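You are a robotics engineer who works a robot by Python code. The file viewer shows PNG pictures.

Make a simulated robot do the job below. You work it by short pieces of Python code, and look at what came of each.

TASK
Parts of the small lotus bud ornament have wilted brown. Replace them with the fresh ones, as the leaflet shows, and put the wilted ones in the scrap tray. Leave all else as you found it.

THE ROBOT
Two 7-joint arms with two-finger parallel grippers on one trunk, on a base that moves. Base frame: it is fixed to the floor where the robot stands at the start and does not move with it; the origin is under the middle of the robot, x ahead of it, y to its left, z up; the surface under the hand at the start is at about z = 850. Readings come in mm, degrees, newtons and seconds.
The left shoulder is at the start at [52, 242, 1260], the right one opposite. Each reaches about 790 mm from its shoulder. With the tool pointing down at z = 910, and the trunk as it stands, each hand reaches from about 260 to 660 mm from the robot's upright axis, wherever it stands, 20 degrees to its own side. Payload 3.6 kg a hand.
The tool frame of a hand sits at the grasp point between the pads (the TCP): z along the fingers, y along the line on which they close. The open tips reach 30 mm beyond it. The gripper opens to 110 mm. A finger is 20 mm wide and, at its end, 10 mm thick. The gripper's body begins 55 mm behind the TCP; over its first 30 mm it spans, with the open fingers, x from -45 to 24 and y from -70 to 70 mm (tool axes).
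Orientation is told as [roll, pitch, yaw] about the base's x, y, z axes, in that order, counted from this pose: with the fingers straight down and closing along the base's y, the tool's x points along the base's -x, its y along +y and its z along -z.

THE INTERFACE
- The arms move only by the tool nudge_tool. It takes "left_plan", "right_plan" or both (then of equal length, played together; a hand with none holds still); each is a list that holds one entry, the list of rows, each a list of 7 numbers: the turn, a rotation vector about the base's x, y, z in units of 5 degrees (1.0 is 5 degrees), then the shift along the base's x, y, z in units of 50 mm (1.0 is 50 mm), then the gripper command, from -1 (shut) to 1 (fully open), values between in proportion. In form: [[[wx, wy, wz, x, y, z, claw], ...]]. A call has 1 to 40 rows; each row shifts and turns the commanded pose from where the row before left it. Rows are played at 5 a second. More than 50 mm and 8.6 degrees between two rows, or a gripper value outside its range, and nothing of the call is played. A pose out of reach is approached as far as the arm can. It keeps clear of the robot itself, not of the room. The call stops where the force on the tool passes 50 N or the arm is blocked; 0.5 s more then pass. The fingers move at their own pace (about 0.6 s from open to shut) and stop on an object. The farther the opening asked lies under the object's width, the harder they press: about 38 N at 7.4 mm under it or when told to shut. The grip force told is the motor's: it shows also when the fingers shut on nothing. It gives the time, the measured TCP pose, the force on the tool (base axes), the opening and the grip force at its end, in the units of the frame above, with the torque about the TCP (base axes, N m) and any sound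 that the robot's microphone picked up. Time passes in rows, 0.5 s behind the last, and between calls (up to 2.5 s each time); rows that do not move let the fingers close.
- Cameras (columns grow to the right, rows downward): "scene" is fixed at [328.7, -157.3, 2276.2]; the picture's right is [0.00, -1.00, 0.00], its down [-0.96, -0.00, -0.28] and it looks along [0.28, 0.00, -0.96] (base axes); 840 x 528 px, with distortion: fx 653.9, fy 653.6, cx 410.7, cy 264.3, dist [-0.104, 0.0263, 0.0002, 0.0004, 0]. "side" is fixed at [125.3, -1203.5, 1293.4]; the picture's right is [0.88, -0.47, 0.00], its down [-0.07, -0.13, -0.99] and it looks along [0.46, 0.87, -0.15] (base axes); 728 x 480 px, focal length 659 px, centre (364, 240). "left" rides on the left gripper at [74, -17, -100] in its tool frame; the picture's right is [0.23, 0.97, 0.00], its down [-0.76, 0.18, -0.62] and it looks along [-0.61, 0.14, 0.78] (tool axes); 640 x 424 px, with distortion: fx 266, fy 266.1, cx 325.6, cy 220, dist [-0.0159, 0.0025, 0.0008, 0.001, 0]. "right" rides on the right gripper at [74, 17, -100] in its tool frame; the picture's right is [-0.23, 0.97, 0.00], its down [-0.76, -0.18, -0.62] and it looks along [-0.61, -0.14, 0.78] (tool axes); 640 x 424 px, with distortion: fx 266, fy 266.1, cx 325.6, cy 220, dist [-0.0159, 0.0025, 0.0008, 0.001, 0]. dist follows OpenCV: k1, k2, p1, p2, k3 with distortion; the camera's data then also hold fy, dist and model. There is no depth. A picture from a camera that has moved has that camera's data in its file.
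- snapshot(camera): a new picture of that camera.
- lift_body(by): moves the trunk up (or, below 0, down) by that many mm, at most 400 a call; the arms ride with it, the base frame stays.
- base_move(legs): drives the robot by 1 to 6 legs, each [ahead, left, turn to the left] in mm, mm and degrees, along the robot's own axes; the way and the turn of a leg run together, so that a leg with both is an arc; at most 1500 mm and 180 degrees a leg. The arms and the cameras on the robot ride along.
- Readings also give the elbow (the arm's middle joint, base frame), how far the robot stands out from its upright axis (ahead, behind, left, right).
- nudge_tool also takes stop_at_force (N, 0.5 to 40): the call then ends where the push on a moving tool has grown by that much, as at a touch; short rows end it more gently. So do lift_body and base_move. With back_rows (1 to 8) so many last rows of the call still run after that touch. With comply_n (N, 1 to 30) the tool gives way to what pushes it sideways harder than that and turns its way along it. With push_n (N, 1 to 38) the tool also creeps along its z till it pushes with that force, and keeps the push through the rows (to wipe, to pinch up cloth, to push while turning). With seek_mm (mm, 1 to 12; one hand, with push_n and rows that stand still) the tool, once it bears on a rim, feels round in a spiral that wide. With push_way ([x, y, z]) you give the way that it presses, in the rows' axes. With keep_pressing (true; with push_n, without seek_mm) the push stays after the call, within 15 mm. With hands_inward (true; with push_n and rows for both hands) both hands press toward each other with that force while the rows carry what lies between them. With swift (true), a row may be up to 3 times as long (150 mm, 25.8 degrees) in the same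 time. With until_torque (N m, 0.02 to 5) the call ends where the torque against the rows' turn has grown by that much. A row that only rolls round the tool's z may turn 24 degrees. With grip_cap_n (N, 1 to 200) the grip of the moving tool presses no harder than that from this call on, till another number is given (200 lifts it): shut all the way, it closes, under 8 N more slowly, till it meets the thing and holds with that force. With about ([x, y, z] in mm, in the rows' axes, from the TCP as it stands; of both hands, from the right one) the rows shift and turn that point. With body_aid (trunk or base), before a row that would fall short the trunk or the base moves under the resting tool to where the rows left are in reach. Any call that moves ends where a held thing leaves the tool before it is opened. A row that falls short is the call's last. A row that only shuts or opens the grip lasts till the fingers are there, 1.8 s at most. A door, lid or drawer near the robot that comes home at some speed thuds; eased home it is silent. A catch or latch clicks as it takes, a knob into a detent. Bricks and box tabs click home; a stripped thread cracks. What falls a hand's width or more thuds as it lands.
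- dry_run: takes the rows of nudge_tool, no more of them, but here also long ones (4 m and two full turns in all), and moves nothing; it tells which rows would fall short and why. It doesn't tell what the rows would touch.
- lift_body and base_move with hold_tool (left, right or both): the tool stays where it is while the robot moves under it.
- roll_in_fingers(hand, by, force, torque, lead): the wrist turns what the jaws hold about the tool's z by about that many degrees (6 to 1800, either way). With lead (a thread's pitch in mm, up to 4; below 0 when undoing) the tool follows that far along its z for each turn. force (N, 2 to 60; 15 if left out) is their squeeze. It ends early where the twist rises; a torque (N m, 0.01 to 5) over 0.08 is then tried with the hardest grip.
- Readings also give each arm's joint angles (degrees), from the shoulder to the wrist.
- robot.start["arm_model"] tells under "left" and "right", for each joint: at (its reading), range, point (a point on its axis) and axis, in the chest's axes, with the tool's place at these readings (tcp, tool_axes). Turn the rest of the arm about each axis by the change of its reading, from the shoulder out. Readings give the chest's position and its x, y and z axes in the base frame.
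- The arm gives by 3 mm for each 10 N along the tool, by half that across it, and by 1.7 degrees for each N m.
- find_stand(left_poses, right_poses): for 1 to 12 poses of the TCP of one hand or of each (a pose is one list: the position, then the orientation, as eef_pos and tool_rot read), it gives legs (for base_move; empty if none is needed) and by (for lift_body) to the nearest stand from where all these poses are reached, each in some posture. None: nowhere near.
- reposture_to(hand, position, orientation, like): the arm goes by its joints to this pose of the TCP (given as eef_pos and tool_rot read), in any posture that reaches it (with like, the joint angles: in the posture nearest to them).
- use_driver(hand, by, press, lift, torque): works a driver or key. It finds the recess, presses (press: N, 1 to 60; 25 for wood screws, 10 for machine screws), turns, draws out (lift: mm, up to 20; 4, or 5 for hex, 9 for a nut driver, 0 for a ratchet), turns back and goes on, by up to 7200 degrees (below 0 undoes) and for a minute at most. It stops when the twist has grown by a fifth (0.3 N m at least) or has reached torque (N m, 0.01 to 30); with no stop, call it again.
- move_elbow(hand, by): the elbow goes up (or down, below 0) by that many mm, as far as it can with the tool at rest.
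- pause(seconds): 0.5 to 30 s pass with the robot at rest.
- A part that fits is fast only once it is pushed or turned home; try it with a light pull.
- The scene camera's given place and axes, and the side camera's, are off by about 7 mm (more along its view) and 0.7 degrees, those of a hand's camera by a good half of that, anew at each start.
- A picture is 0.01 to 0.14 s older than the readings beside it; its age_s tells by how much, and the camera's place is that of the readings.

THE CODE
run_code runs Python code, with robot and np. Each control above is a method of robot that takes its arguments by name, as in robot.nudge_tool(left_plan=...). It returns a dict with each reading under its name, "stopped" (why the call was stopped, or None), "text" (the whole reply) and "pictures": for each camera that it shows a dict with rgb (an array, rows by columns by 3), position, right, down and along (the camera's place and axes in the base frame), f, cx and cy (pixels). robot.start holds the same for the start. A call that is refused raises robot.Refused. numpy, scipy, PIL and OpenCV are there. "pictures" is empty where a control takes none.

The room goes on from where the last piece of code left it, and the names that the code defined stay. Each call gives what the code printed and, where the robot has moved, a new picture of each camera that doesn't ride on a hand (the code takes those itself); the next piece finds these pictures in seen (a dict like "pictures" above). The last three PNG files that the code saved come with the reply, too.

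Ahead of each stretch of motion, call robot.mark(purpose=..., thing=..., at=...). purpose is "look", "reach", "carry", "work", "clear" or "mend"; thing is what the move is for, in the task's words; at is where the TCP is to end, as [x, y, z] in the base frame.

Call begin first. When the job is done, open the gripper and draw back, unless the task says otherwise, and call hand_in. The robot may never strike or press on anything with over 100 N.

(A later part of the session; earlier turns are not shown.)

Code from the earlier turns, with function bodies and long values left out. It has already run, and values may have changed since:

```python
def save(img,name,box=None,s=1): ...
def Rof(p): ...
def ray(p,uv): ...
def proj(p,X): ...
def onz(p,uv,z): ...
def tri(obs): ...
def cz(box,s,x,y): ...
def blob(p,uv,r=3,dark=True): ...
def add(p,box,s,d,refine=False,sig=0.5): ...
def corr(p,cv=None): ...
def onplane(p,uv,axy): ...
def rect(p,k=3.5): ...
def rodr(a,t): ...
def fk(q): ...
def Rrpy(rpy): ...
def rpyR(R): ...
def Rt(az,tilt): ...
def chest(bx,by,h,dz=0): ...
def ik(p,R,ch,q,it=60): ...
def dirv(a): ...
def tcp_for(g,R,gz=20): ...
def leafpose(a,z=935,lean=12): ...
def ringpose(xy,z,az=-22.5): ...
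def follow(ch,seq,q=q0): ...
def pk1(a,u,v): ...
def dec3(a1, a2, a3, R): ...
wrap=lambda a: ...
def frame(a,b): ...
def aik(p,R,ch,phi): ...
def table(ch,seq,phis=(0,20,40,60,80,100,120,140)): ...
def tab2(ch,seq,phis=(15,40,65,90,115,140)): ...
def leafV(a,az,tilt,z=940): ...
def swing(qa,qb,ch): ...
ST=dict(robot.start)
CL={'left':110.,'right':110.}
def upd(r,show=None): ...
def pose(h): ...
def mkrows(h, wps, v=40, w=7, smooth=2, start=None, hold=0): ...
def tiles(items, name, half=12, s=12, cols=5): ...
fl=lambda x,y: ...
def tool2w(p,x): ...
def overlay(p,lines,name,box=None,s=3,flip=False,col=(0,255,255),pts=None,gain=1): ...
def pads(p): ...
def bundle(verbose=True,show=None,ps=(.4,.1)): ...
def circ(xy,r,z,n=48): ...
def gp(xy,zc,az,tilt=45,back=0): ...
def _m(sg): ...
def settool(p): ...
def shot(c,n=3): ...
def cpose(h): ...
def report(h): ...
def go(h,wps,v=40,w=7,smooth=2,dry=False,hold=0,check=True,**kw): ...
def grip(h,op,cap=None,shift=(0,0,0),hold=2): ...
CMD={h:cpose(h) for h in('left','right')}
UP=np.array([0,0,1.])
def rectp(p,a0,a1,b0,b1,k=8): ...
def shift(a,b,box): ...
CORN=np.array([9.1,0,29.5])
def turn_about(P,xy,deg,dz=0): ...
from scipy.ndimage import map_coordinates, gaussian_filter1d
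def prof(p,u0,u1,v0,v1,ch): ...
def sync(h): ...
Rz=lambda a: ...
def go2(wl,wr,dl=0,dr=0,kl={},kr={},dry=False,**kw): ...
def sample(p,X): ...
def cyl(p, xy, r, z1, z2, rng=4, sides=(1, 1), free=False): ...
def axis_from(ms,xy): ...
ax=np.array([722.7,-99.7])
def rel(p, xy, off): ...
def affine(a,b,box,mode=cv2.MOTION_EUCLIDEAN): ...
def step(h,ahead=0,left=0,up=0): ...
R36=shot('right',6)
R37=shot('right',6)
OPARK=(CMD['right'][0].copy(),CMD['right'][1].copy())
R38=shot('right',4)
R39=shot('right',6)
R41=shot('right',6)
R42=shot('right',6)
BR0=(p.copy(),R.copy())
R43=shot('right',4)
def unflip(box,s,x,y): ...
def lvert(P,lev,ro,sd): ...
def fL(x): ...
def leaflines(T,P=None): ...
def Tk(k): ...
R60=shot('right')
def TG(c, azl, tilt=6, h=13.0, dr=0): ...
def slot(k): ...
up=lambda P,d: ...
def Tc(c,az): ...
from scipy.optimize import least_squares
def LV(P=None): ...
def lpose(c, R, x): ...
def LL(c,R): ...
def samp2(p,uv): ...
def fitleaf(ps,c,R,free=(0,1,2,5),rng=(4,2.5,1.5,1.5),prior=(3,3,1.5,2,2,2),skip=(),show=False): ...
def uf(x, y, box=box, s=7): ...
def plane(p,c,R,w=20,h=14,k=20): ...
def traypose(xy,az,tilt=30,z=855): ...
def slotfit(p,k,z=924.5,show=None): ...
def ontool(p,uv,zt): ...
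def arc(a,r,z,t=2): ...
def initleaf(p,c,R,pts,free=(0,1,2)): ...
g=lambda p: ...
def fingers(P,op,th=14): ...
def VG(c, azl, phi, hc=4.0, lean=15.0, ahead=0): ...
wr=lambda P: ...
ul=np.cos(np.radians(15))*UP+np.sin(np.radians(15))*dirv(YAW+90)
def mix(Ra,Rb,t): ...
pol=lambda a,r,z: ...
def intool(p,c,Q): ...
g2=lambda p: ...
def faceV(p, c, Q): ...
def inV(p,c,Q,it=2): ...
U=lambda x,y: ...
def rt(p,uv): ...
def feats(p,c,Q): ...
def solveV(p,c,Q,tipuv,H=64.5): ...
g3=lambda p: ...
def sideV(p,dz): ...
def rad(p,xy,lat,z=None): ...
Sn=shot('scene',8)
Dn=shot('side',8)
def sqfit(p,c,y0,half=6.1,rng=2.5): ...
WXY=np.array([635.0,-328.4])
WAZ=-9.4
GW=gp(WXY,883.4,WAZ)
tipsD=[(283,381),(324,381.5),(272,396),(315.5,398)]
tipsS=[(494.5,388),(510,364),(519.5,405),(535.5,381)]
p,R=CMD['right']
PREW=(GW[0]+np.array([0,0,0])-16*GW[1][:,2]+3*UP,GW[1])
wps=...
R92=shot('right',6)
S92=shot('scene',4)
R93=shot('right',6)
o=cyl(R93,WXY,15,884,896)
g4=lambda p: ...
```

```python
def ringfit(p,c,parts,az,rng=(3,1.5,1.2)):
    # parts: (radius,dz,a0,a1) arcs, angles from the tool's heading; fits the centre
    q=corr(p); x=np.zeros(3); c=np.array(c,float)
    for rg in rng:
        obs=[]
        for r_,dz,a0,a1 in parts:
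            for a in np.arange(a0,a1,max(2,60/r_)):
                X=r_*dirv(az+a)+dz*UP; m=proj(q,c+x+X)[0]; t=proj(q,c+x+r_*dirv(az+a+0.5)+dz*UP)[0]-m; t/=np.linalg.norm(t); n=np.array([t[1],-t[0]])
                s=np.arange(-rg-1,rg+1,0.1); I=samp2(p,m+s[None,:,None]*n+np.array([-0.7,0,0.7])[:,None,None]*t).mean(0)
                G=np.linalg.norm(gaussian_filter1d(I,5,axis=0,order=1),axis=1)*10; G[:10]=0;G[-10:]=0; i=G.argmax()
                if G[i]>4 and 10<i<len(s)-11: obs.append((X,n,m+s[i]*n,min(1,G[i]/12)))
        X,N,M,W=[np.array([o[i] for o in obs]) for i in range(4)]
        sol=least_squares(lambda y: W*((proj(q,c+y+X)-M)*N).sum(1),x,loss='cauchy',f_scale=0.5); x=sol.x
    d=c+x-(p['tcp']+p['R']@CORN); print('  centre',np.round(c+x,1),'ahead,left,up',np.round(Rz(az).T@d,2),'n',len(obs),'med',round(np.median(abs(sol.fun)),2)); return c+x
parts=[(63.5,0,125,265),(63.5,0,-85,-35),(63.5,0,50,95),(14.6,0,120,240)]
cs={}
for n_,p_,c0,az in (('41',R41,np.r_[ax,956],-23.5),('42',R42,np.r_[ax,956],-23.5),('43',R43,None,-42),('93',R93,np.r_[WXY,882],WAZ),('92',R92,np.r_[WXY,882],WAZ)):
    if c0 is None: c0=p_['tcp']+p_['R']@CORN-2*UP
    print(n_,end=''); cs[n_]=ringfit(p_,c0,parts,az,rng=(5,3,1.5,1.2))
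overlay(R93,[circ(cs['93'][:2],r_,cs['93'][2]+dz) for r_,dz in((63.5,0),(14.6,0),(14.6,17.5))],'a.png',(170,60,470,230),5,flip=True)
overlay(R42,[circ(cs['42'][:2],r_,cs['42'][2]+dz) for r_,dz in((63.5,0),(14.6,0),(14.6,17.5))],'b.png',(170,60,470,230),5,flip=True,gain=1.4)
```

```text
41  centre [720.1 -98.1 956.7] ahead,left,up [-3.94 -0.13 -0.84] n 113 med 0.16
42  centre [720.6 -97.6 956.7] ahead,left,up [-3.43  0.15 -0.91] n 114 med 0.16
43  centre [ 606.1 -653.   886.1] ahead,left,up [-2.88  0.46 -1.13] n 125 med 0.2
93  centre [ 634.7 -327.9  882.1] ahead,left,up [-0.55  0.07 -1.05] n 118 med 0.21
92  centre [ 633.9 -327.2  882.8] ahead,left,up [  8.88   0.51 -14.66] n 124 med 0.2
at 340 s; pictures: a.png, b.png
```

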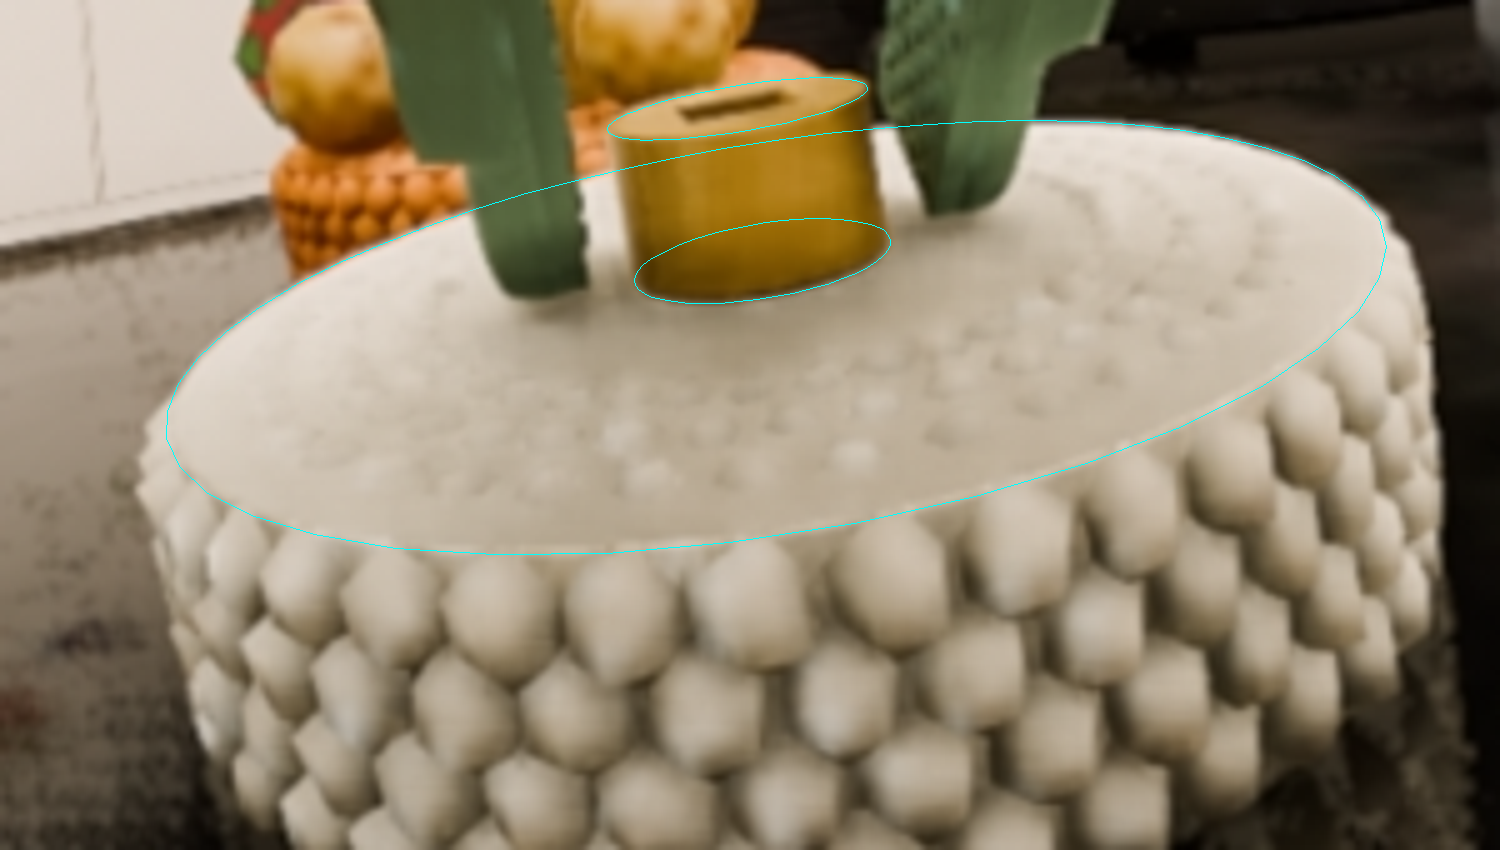

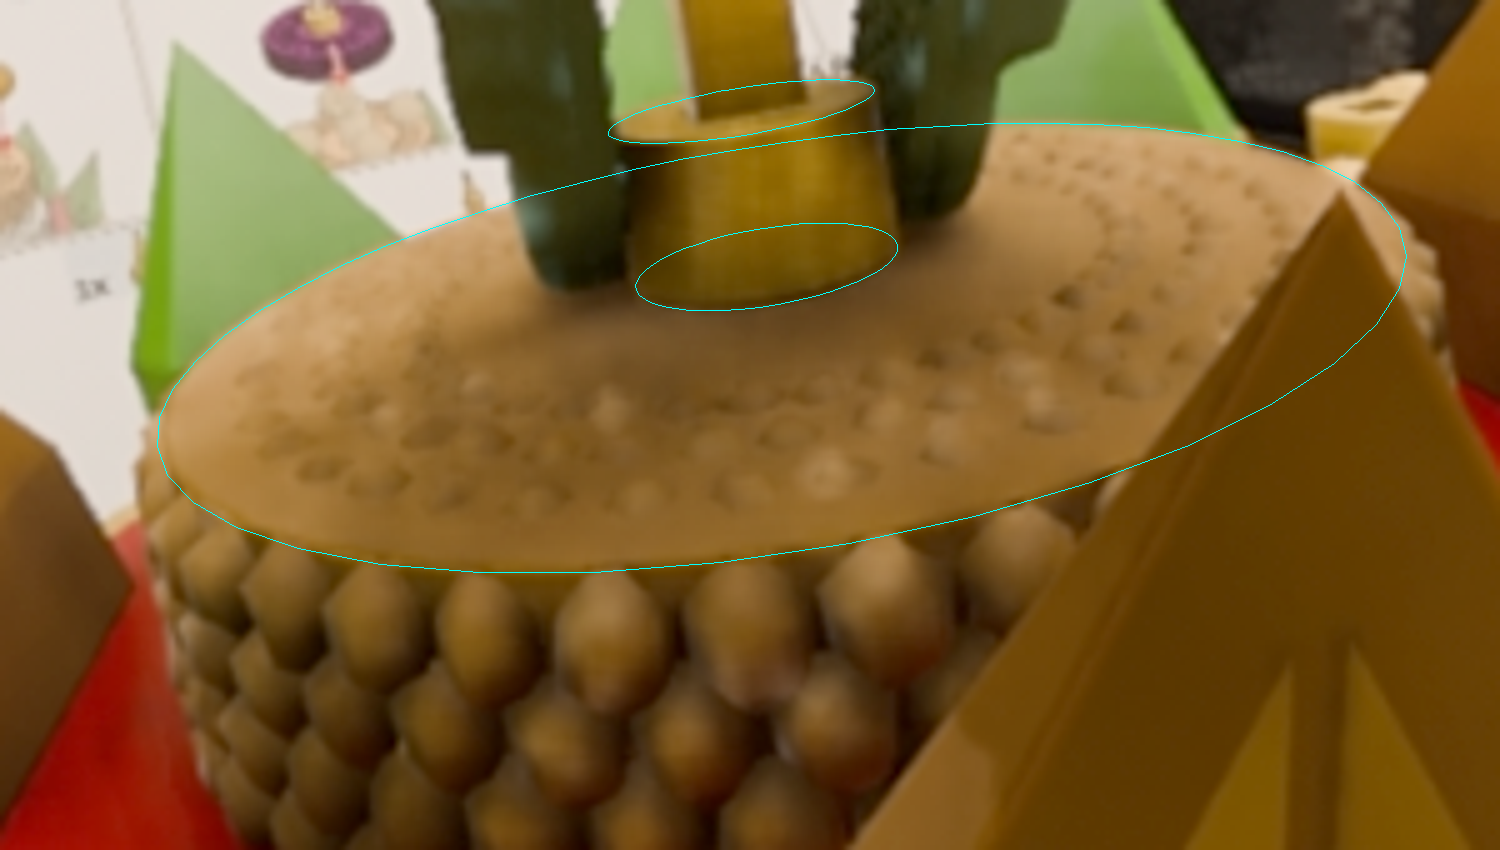

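```python
p,R=CMD['right']
r=grip('right',0,cap=24,shift=1.5*dirv(WAZ)+0.3*UP,hold=2)
R94=shot('right',6); c94=ringfit(R94,cs['93'],parts,WAZ)
assert 27<ST['right_opening']<31
p,R=CMD['right']; WPICK=CMD['right']
# on the rod: same grip as the old ring, ring's underside 8 mm over the tip
Rr=Rt(-23.5,45); P0=BR0[0]-0.8*dirv(-23.5); TOP=P0+(1194.5+8-924.3)*UP
wps=[(p+25*UP,R,None,12),(p+np.array([3,5,90]),R,None,35),(np.array([640,-280,1120]),Rt(-14,45),None,45),(np.array([668,-205,1262]),Rt(-20,45),None,45),(TOP+np.array([-8,-22,22]),Rr,None,35),(TOP+14*UP,Rr,None,18),(TOP,Rr,None,9)]
tr=go('right',wps,dry=True)
cen=lambda t:t+np.array([13,-5,-61])
for t in tr: 
    c=cen(t); print(np.round(c),'gap to rod',round(np.linalg.norm(c[:2]-ax)-67-6))
```

```text
t=341.4 stop=None right p=[621.6, -324.6, 910.8] rot=[-0.2, -44.8, -9.6] F=[0.2, 0.0, -0.2] T=[0.0, 0.01, 0.01] open=28.9 grip=22.3
   q=[49.0, 73.0, -76.0, 107.0, 32.0, -56.0, 100.0] elbow=[292.7, -468.4, 1182.0] chest=[112.6, 45.3, 1259.8]
   > right joints allow a turn about the tool's z of: [80.0, -300.0]
   cam pose [ 620.71 -325.63  912.25] [ -0.   -44.66  -9.6 ] cam-cmd [-0.82  0.03  0.35] [ 0.05  0.34 -0.2 ] read-cam(tool) [0.52 1.16 1.53]
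  centre [ 632.3 -327.5  883.2] ahead,left,up [-2.47  0.07 -1.72] n 128 med 0.2
DRY 19 every row is in reach
[ 635. -331.  854.] gap to rod 174
[ 635. -331.  862.] gap to rod 174
[ 635. -330.  878.] gap to rod 174
[ 636. -329.  903.] gap to rod 172
[ 638. -324.  937.] gap to rod 167
[ 642. -314.  974.] gap to rod 156
[ 647. -300. 1014.] gap to rod 141
[ 653. -285. 1054.] gap to rod 125
[ 659. -268. 1092.] gap to rod 106
[ 667. -248. 1129.] gap to rod 86
[ 674. -228. 1166.] gap to rod 65
[ 683. -206. 1194.] gap to rod 40
[ 693. -178. 1209.] gap to rod 11
[ 704. -148. 1217.] gap to rod -21
[ 713. -123. 1221.] gap to rod -48
[ 720. -106. 1218.] gap to rod -66
[ 722.  -99. 1211.] gap to rod -72
[ 722.  -98. 1205.] gap to rod -72
[ 722.  -98. 1202.] gap to rod -72
at 341 s; pictures: scene, side
```

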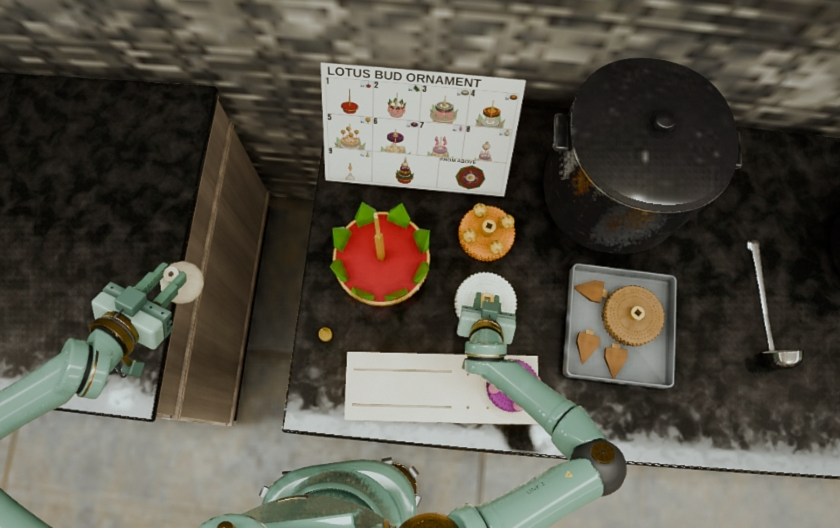

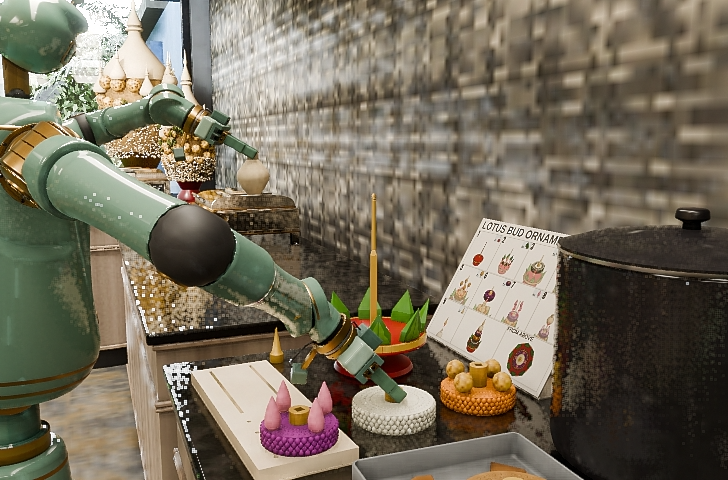

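```python
TOP=TOP+0.8*UP
wps=[(p+25*UP,R,None,12),(p+np.array([3,5,90]),R,None,35),(np.array([640,-282,1120]),Rt(-14,45),None,45),(np.array([666,-212,1268]),Rt(-20,45),None,45),(TOP+np.array([-8,-22,22]),Rr,None,35),(TOP+14*UP,Rr,None,18),(TOP,Rr,None,9)]
robot.mark(purpose='carry',thing='fresh white ring',at=P0.tolist())
r=go('right',wps)
R95=shot('right',6); D95=shot('side',6); S95=shot('scene',4)
c95=ringfit(R95,R95['tcp']+R95['R']@CORN-2*UP-2.5*dirv(-23.5),parts,-23.5)
for z1,z2,r_ in((1090,1125,4),(1000,1060,6)):
    o=cyl(R95,ax,r_,z1,z2); print(o,rel(R95,ax,o))
save(R95['rgb'][::-1,::-1],'a.png',s=2)
save(D95['rgb'],'b.png',(315,130,435,230),10)
```

```text
t=345.5 stop=None right p=[710.5, -93.0, 1264.4] rot=[-0.1, -44.8, -23.5] F=[0.0, -0.4, -2.1] T=[-0.02, 0.01, 0.0] open=28.9 grip=22.1
   q=[104.0, 30.0, -76.0, 89.0, 99.0, -132.0, 127.0] elbow=[464.9, -278.9, 1302.6] chest=[113.3, 45.1, 1255.3]
   > right joints allow a turn about the tool's z of: [40.0, -300.0]
   cam pose [ 708.81  -92.98 1262.85] [  0.05 -44.8  -23.63] cam-cmd [-0.49  0.35 -1.44] [ 0.11  0.17 -0.1 ] read-cam(tool) [-2.2   0.66 -0.  ]
  centre [ 719.5  -97.3 1233.8] ahead,left,up [-2.8   0.34 -1.66] n 131 med 0.22
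(np.float64(0.5999999999999588), array([0.53, 0.85]), np.float64(3.7986016119355726)) (np.float64(1.18), np.float64(-0.02), np.float64(1235.5))
(np.float64(1.09999999999995), array([0.53, 0.85]), np.float64(5.495444990598978)) (np.float64(1.25), np.float64(0.48), np.float64(1235.5))
at 346 s; pictures: scene, side, a.png, b.png
```

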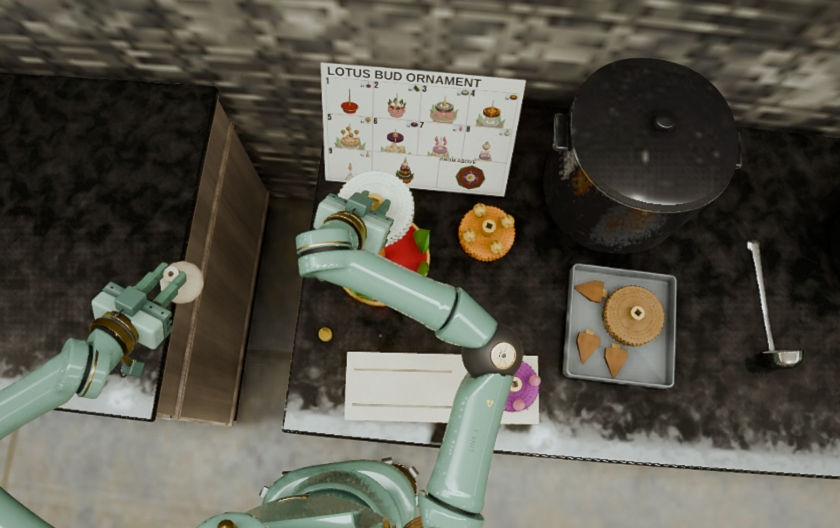

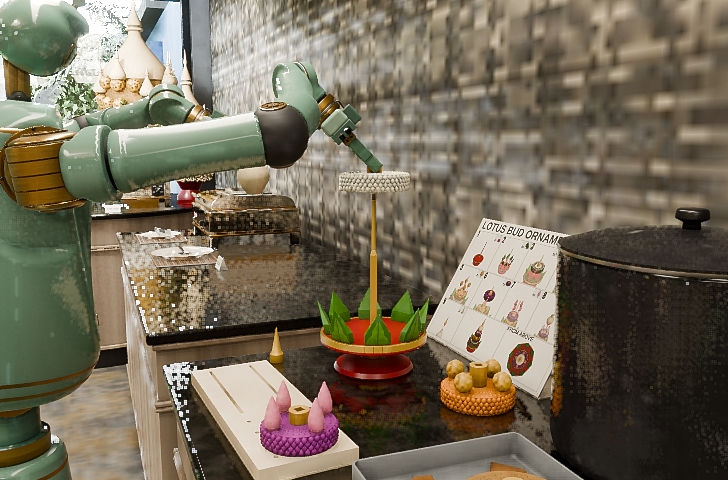

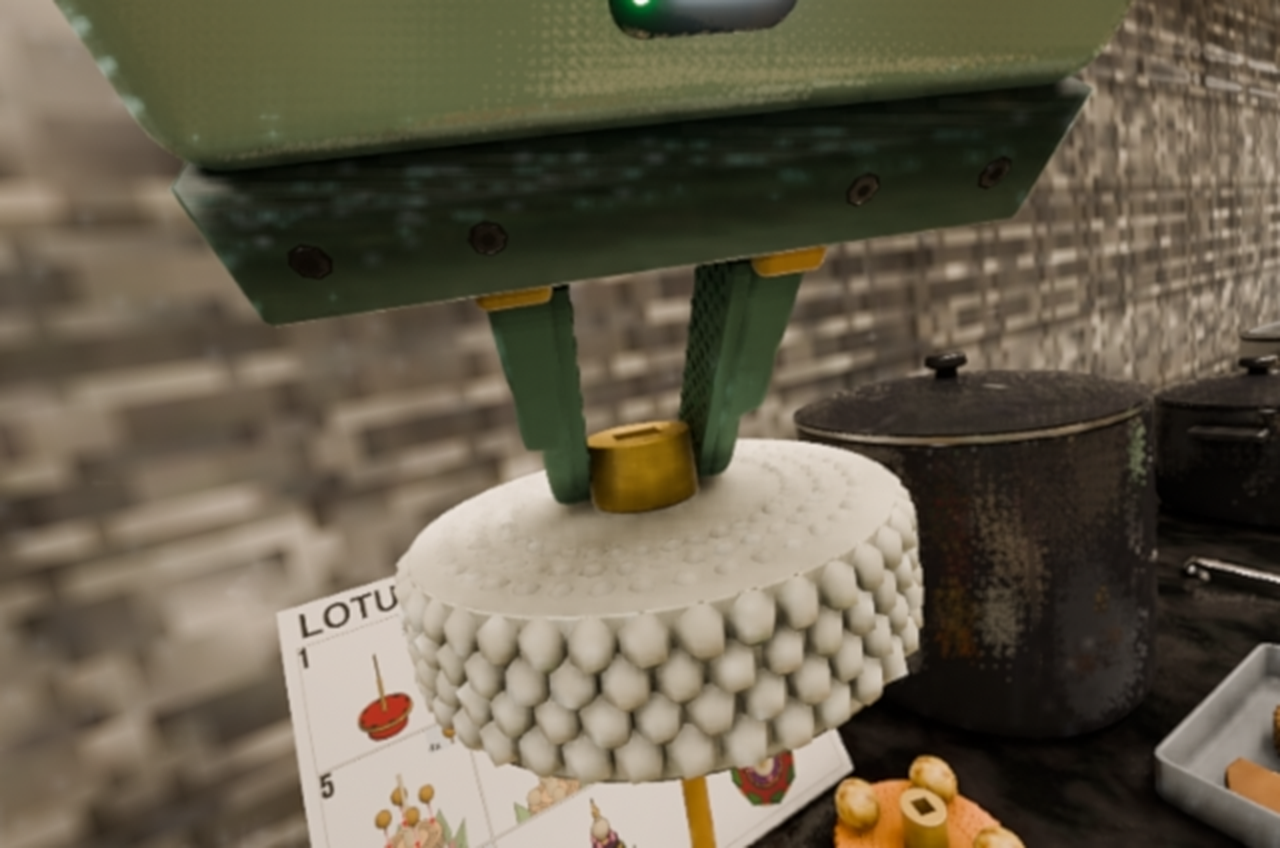

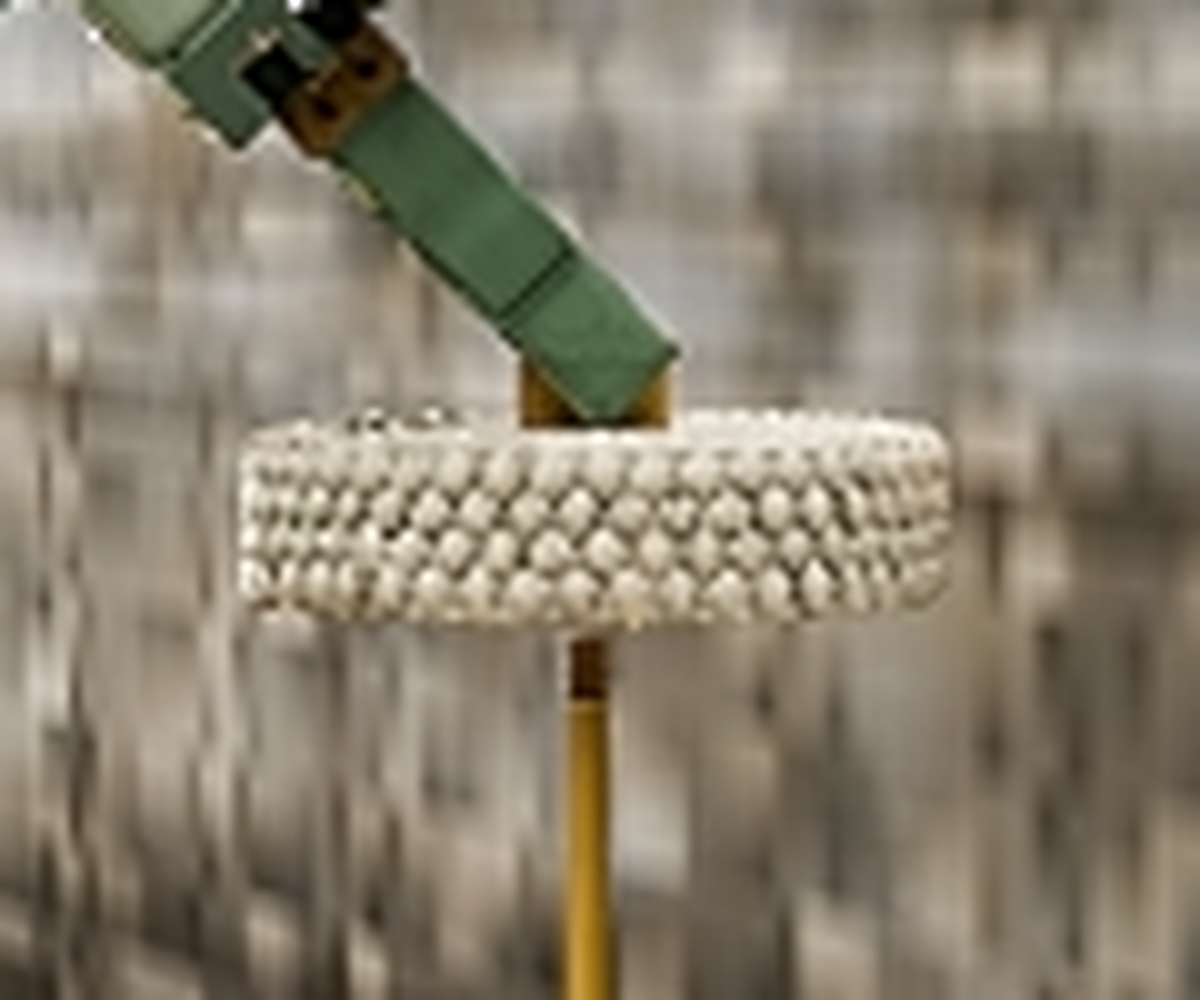

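```python
def sidechk(D,zt,R_=67,zrod=(1150,1178),rr=4,hub=(3,9)):
    a=cyl(D,ax,rr,*zrod); b=cyl(D,ax,14.7,zt+hub[0],zt+hub[1]); c=cyl(D,ax,R_,zt-24,zt-6)
    print('side: n',np.round(a[1],2),'rod',round(a[0],2),round(a[2],2),'hub',round(b[0],2),round(b[2],2),'ring',round(c[0],2),round(c[2],2))
sidechk(D95,1234)
for z in ((1000,1060),(1090,1130),(1130,1175)): print(cyl(D95,ax,5.6 if z[0]<1080 else 4,*z)[::2], cyl(Dn,ax,5.6 if z[0]<1080 else 4,*z)[::2])
print('scene ring',sqfit(S95,np.r_[ax,1251.5],-24))
save(S95['rgb'],'a.png',(330,165,425,260),10)
```

```text
side: n [-0.88  0.48] rod -0.3 3.8 hub -1.0 14.0 ring -1.15 67.35
(np.float64(0.8499999999999526), np.float64(6.7499331173629376)) (np.float64(0.8999999999999515), np.float64(6.799932621935995))
(np.float64(0.8999999999999577), np.float64(4.09997927300479)) (np.float64(0.9499999999999575), np.float64(4.2499785147000875))
(np.float64(-0.15000000000003855), np.float64(3.8499805368459614)) (np.float64(-0.0500000000000389), np.float64(4.049979525773025))
  centre [ 724.3 -101.2] yaw -22.2 half 5.0 score 28.3
scene ring [  1.64  -1.48 -22.21   5.  ]
at 346 s; pictures: a.png
```

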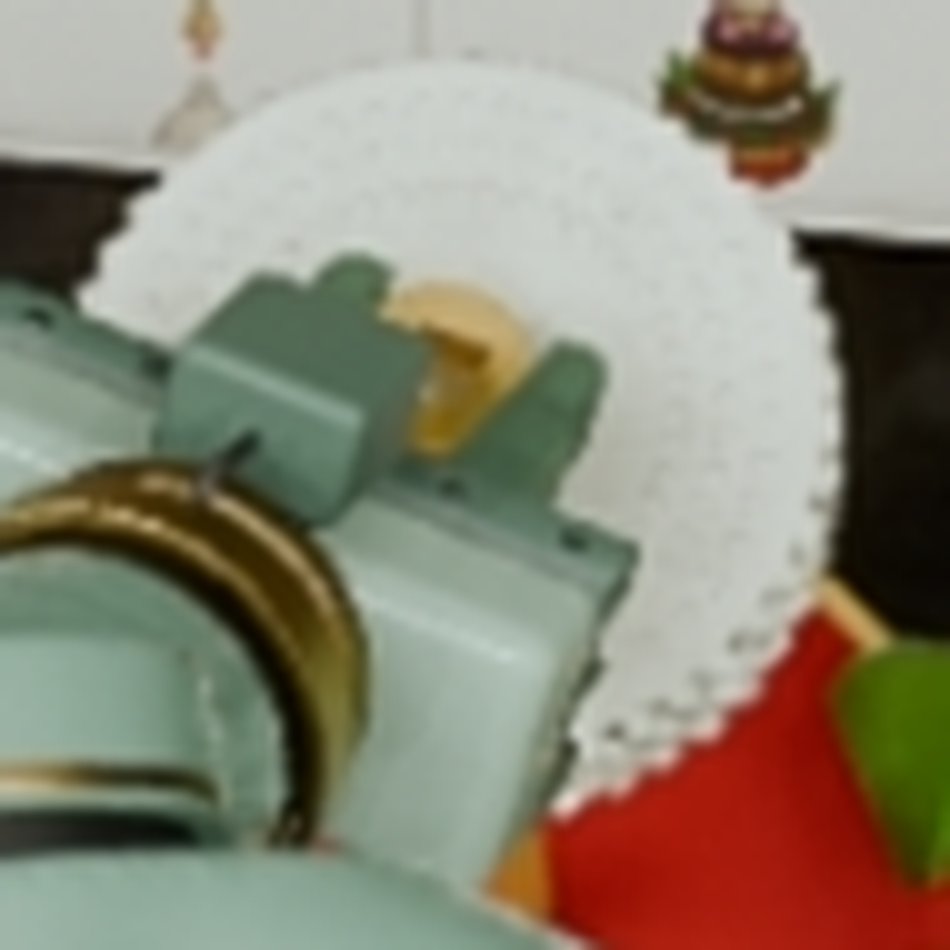

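```python
p1,R=step('right',-1.0,-0.2,-4)
robot.mark(purpose='work',thing='fresh white ring',at=(P0+0.8*UP).tolist())
r=go('right',[(p1,R,None,3),(p1-12*UP,R,None,3),(p1-108*UP,R,None,5)],smooth=0,stop_at_force=3)
R96=shot('right',6); D96=shot('side',6)
zt=R96['tcp'][2]-29
c96=ringfit(R96,R96['tcp']+R96['R']@CORN-2*UP-2.5*dirv(-23.5),parts,-23.5)
o=cyl(R96,ax,4,zt+22,zt+38); print(o,rel(R96,ax,o))
o=cyl(R96,ax,14.6,zt+3,zt+14); print(o,rel(R96,ax,o))
sidechk(D96,zt,zrod=(1165,1178)); print(cyl(D96,ax,6,1020,1070))
save(R96['rgb'][::-1,::-1],'a.png',(230,110,420,300),5)
save(D96['rgb'],'b.png',(315,180,435,300),8)
```

```text
t=350.9 stop=None right p=[709.7, -92.0, 1151.2] rot=[-0.1, -44.8, -23.5] F=[0.3, -0.5, -1.8] T=[0.01, 0.03, 0.02] open=28.9 grip=22.4
   q=[92.0, 33.0, -79.0, 95.0, 85.0, -123.0, 128.0] elbow=[461.2, -294.5, 1243.4] chest=[113.3, 45.2, 1255.3]
   > right joints allow a turn about the tool's z of: [40.0, -300.0]
   cam pose [ 709.99  -91.96 1152.09] [ -0.07 -44.81 -23.47] cam-cmd [ 1.68  1.16 -0.21] [ 0.03  0.2  -0.02] read-cam(tool) [ 0.8  -0.15  0.45]
  centre [ 720.7  -96.4 1123. ] ahead,left,up [-2.74  0.19 -1.72] n 128 med 0.28
(np.float64(1.2499999999999574), array([0.54, 0.84]), np.float64(3.84857460919798)) (np.float64(0.61), np.float64(-0.77), np.float64(1124.7))
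(np.float64(1.2500000000003233), array([0.54, 0.84]), np.float64(14.577574580918542)) (np.float64(0.61), np.float64(-0.77), np.float64(1124.7))
side: n [-0.88  0.48] rod -0.25 3.95 hub 0.65 14.45 ring -0.1 67.2
(np.float64(0.8499999999999508), array([-0.88,  0.48]), np.float64(6.749923221406279))
at 351 s; pictures: scene, side, a.png, b.png
```

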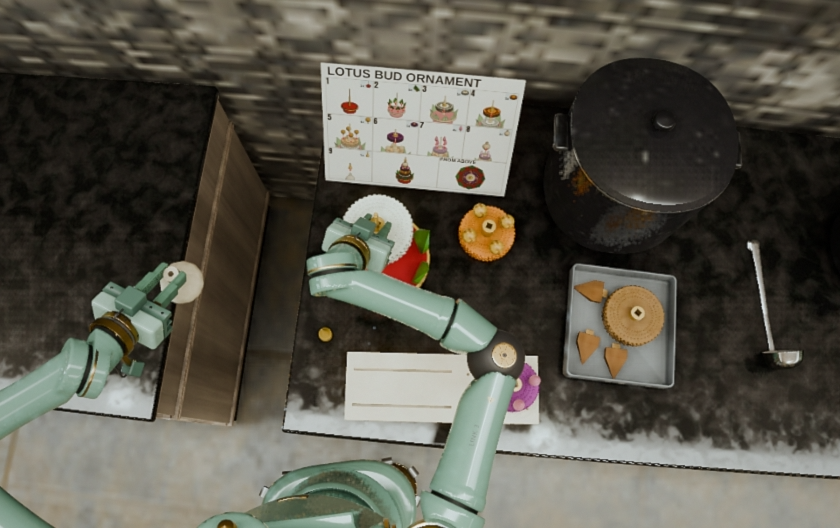

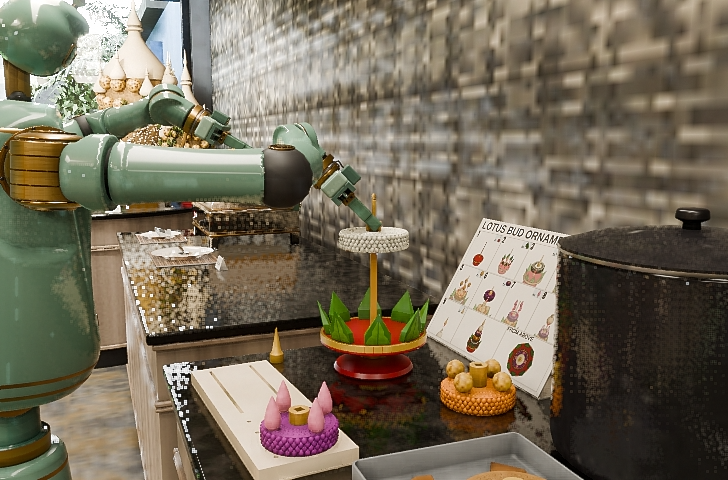

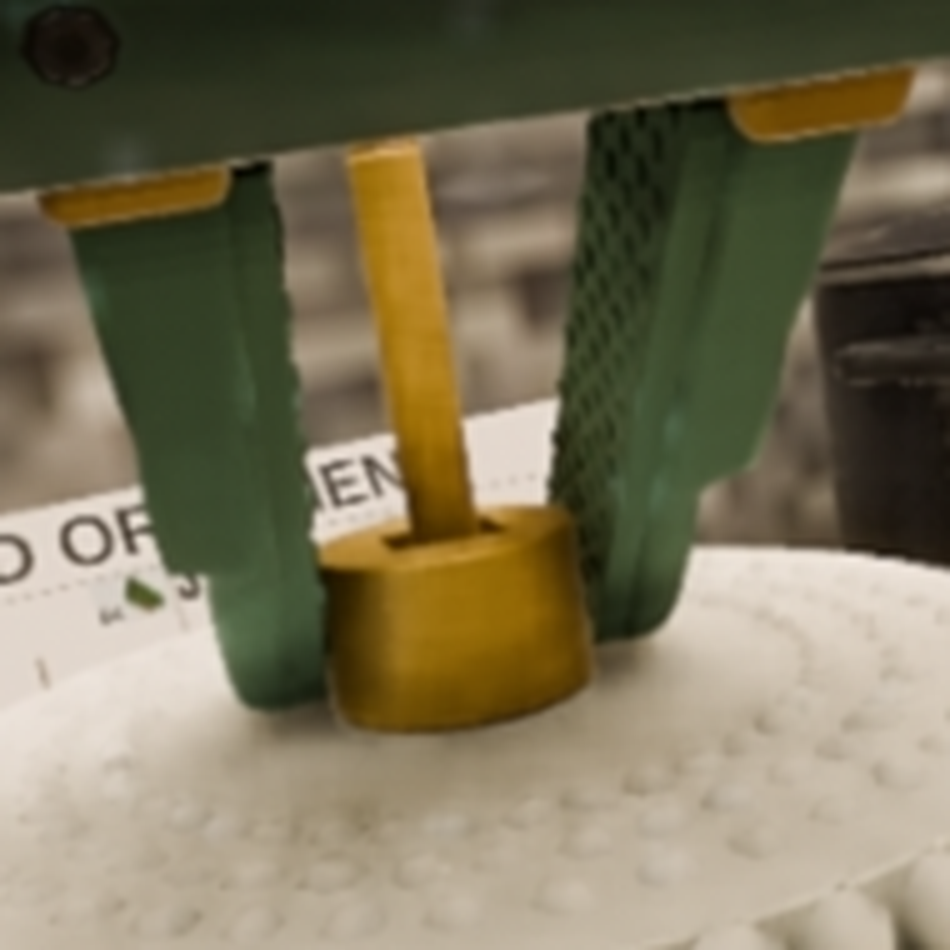

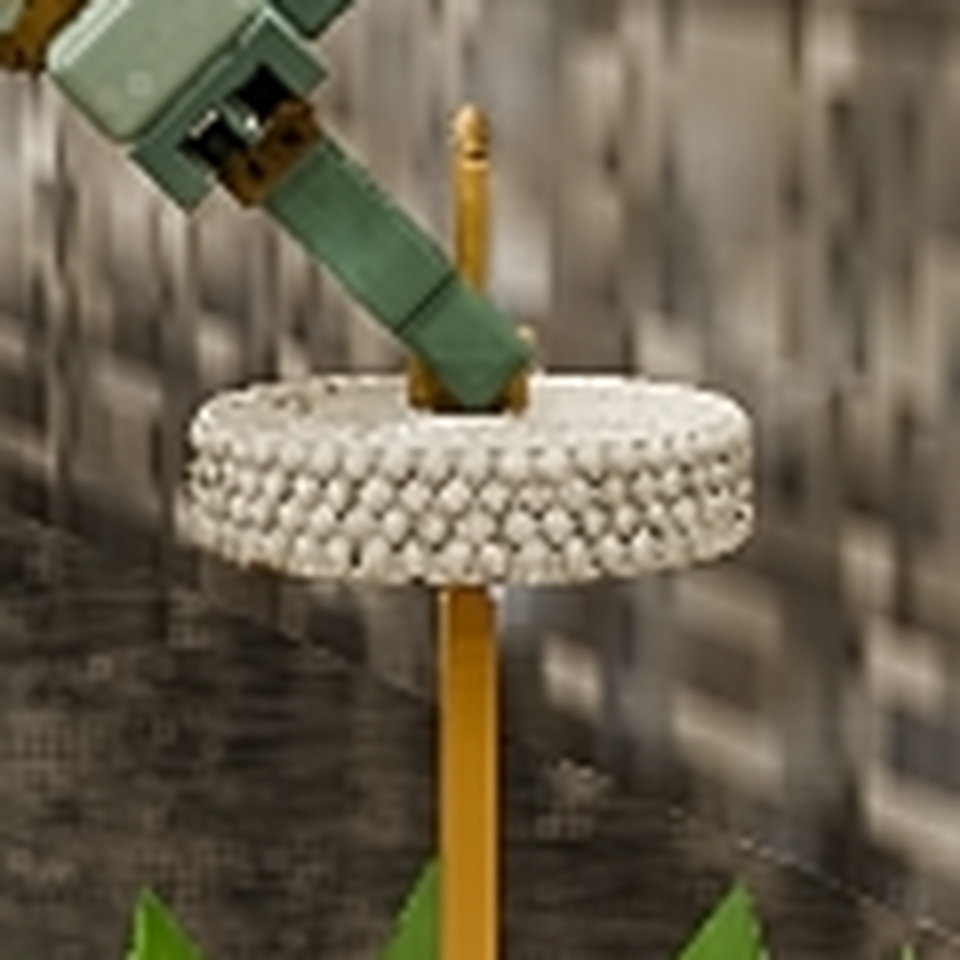

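```python
p,R=CMD['right']
end=np.r_[p[:2]+0.6*(np.array([709.4,-93.4])-p[:2]),981]
r=go('right',[(p-4*UP,R,None,4),(p-20*UP,R,None,3.2),(end+12*UP,R,None,5),(end,R,None,3)],smooth=0,stop_at_force=5)
R97=shot('right',6); D97=shot('side',6)
c97=ringfit(R97,R97['tcp']+R97['R']@CORN-2*UP-2.5*dirv(-23.5),parts,-23.5)
save(R97['rgb'][::-1,::-1],'a.png',s=2)
save(D97['rgb'],'b.png',(305,230,445,370),7)
```

```text
t=359.1 stop=stopped in row 38 (right hand): the force on the tool changed by as much as was asked; the commanded pose now lies on the row's line, as far along as the tool got right p=[710.2, -93.8, 986.6] rot=[-0.1, -44.8, -23.5] F=[-2.0, -0.7, -0.3] T=[-0.02, -0.01, -0.05] open=28.9 grip=21.9
   q=[75.0, 31.0, -85.0, 90.0, 60.0, -104.0, 127.0] elbow=[446.8, -293.2, 1160.2] chest=[112.8, 45.2, 1255.3]
   > right joints allow a turn about the tool's z of: [110.0, -310.0]
   > stopped in row 38 (right hand): the force on the tool changed by as much as was asked; the commanded pose now lies on the row's line, as far along as the tool got
   cam pose [710.02 -93.19 986.54] [ -0.05 -44.83 -23.56] cam-cmd [0. 0. 0.] [0. 0. 0.] read-cam(tool) [-0.33 -0.49  0.25]
  centre [721.2 -97.9 957.4] ahead,left,up [-2.23  0.16 -1.77] n 120 med 0.11
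at 359 s; pictures: scene, side, a.png, b.png
```

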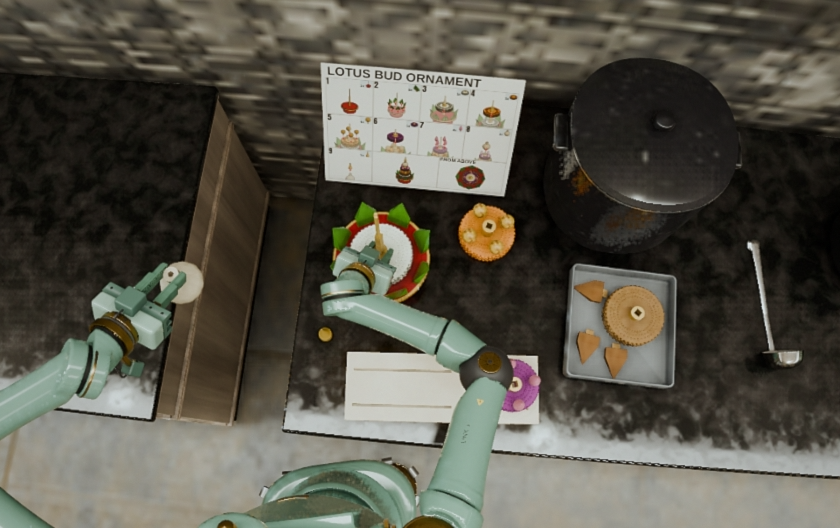

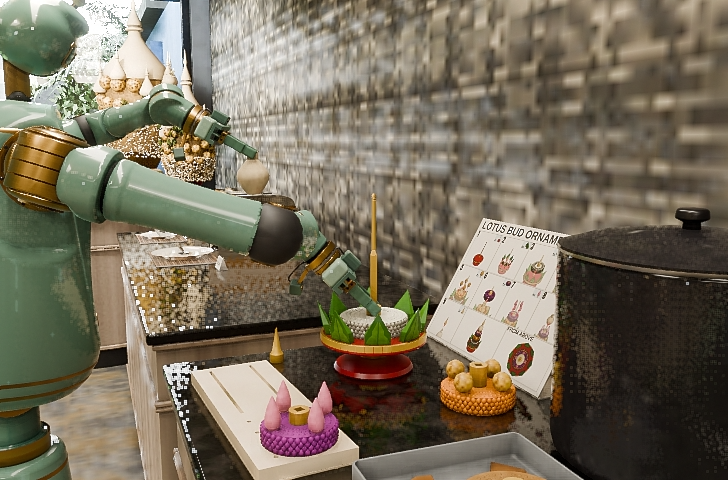

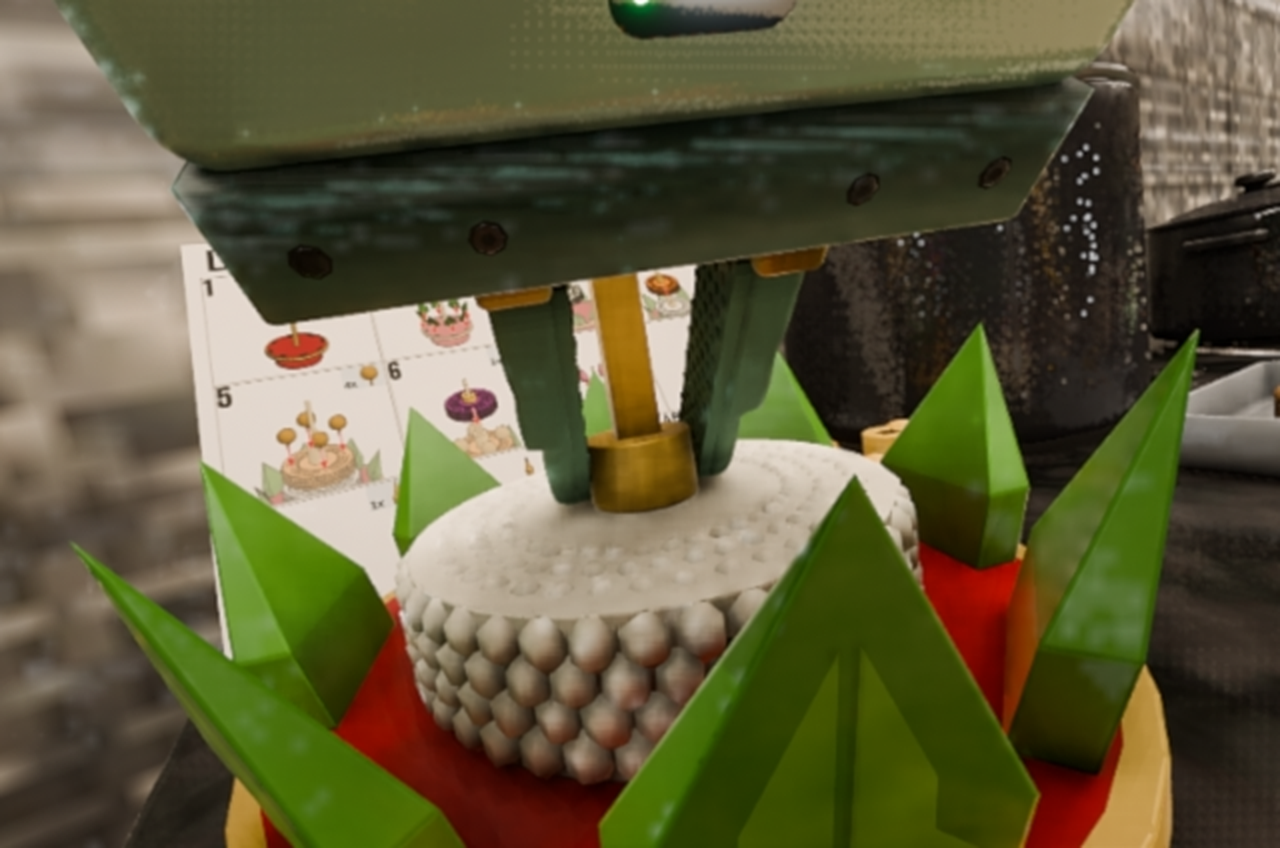

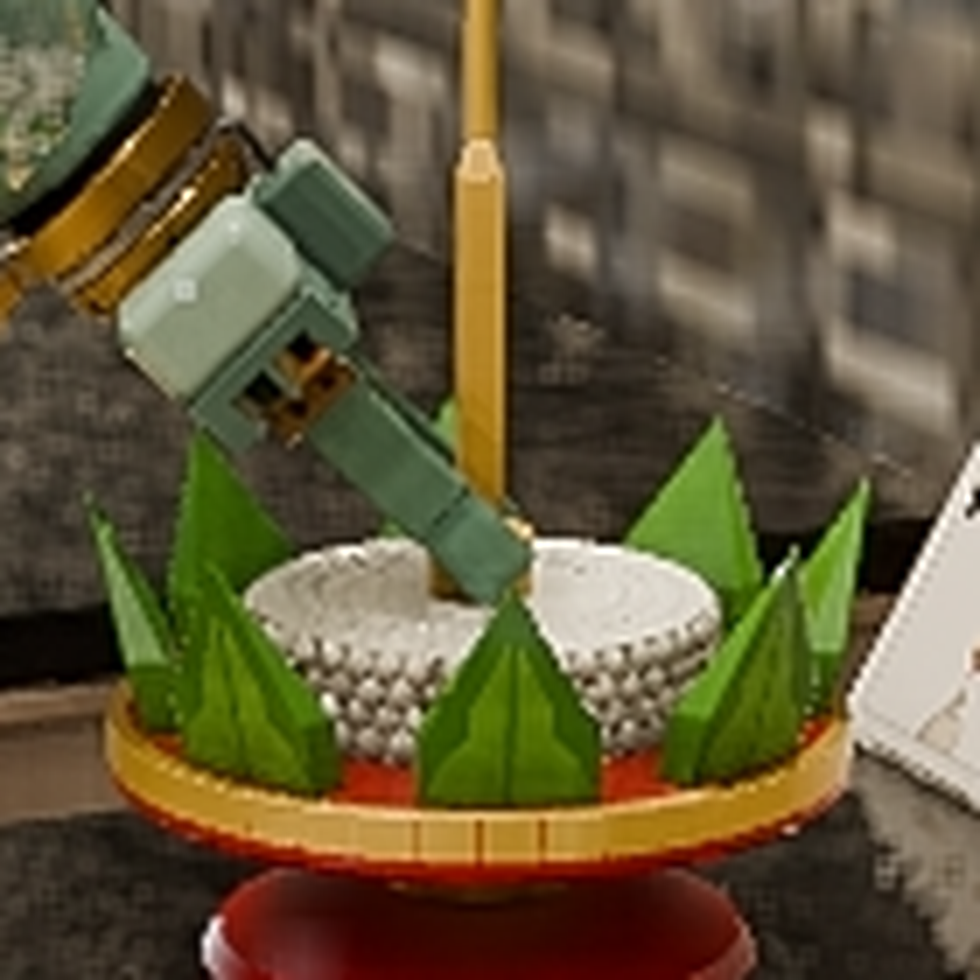

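```python
sync('right'); p,R=CMD['right']; WSEAT=CMD['right']
robot.mark(purpose='clear',thing='fresh white ring',at=(p-60*R[:,2]).tolist())
grip('right',40,hold=0)
P,Q=OPARK; z=Q[:,2]
robot.mark(purpose='reach',thing='orange ring',at=P.tolist())
wps=[(p-25*R[:,2]+3*UP,R,40,15),(p-62*R[:,2]+14*UP,R,40,28),(np.array([664,-150,1056]),R,39,40),(np.array([715,-280,1040]),Q,38,42),(P-75*z+8*UP,Q,38,32),(P-45*z+2*UP,Q,38,20),(P-14*z,Q,38,12)]
r=go('right',wps)
R98=shot('right',6)
OXY=(P+Q@CORN)[:2]
print(R38['tcp'],R38['open'],R39['tcp'],R39['open'],R37['tcp'],R37['open'],R36['tcp'],R36['open'])
for p_ in (R38,R39,R98):
    o=cyl(p_,OXY,14.6,890,910); print(o,rel(p_,OXY,o))
save(np.hstack([g4(R39),g4(R98)]),'a.png',s=2.8)
```

```text
t=359.8 stop=None right p=[709.6, -93.3, 986.3] rot=[-0.1, -44.8, -23.5] F=[0.1, -0.2, 0.2] T=[0.03, -0.02, 0.0] open=39.7 grip=0.1
   q=[75.0, 31.0, -85.0, 90.0, 60.0, -104.0, 127.0] elbow=[446.8, -293.2, 1160.2] chest=[113.1, 45.2, 1255.3]
   > right joints allow a turn about the tool's z of: [110.0, -310.0]
   cam pose [710.09 -93.42 985.98] [ -0.09 -44.8  -23.54] cam-cmd [-0.02  0.08 -0.59] [-0.    0.02 -0.02] read-cam(tool) [ 0.13 -0.09 -0.58]
t=363.7 stop=None right p=[776.5, -324.2, 930.0] rot=[0.2, -45.1, -23.1] F=[0.4, 0.0, 0.4] T=[0.0, 0.0, -0.02] open=38.9 grip=0.1
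   q=[68.0, 49.0, -81.0, 69.0, 48.0, -60.0, 90.0] elbow=[396.8, -376.3, 1155.8] chest=[113.1, 45.1, 1255.5]
   > right joints allow a turn about the tool's z of: [90.0, -290.0]
   cam pose [ 776.67 -325.45  931.54] [  0.3  -45.19 -23.26] cam-cmd [-0.59  0.57 -1.06] [ 0.13 -0.08  0.09] read-cam(tool) [1.55 1.08 0.63]
[ 786.49 -330.53  922.57] 29.1 [ 786.65 -331.53  922.44] 38.0 [ 709.85  -93.91 1047.56] 29.1 [ 709.29  -94.47 1048.02] 38.4
(np.float64(-1.09999999999971), array([0.52, 0.85]), np.float64(14.924956413819814)) (np.float64(-0.47), np.float64(-0.58), np.float64(895.3))
(np.float64(-1.299999999999713), array([0.51, 0.86]), np.float64(15.023746482856067)) (np.float64(-0.99), np.float64(0.07), np.float64(895.2))
(np.float64(-0.6999999999997044), array([0.51, 0.86]), np.float64(14.935155958856084)) (np.float64(10.59), np.float64(-1.09), np.float64(904.3))
at 364 s; pictures: scene, side, a.png
```

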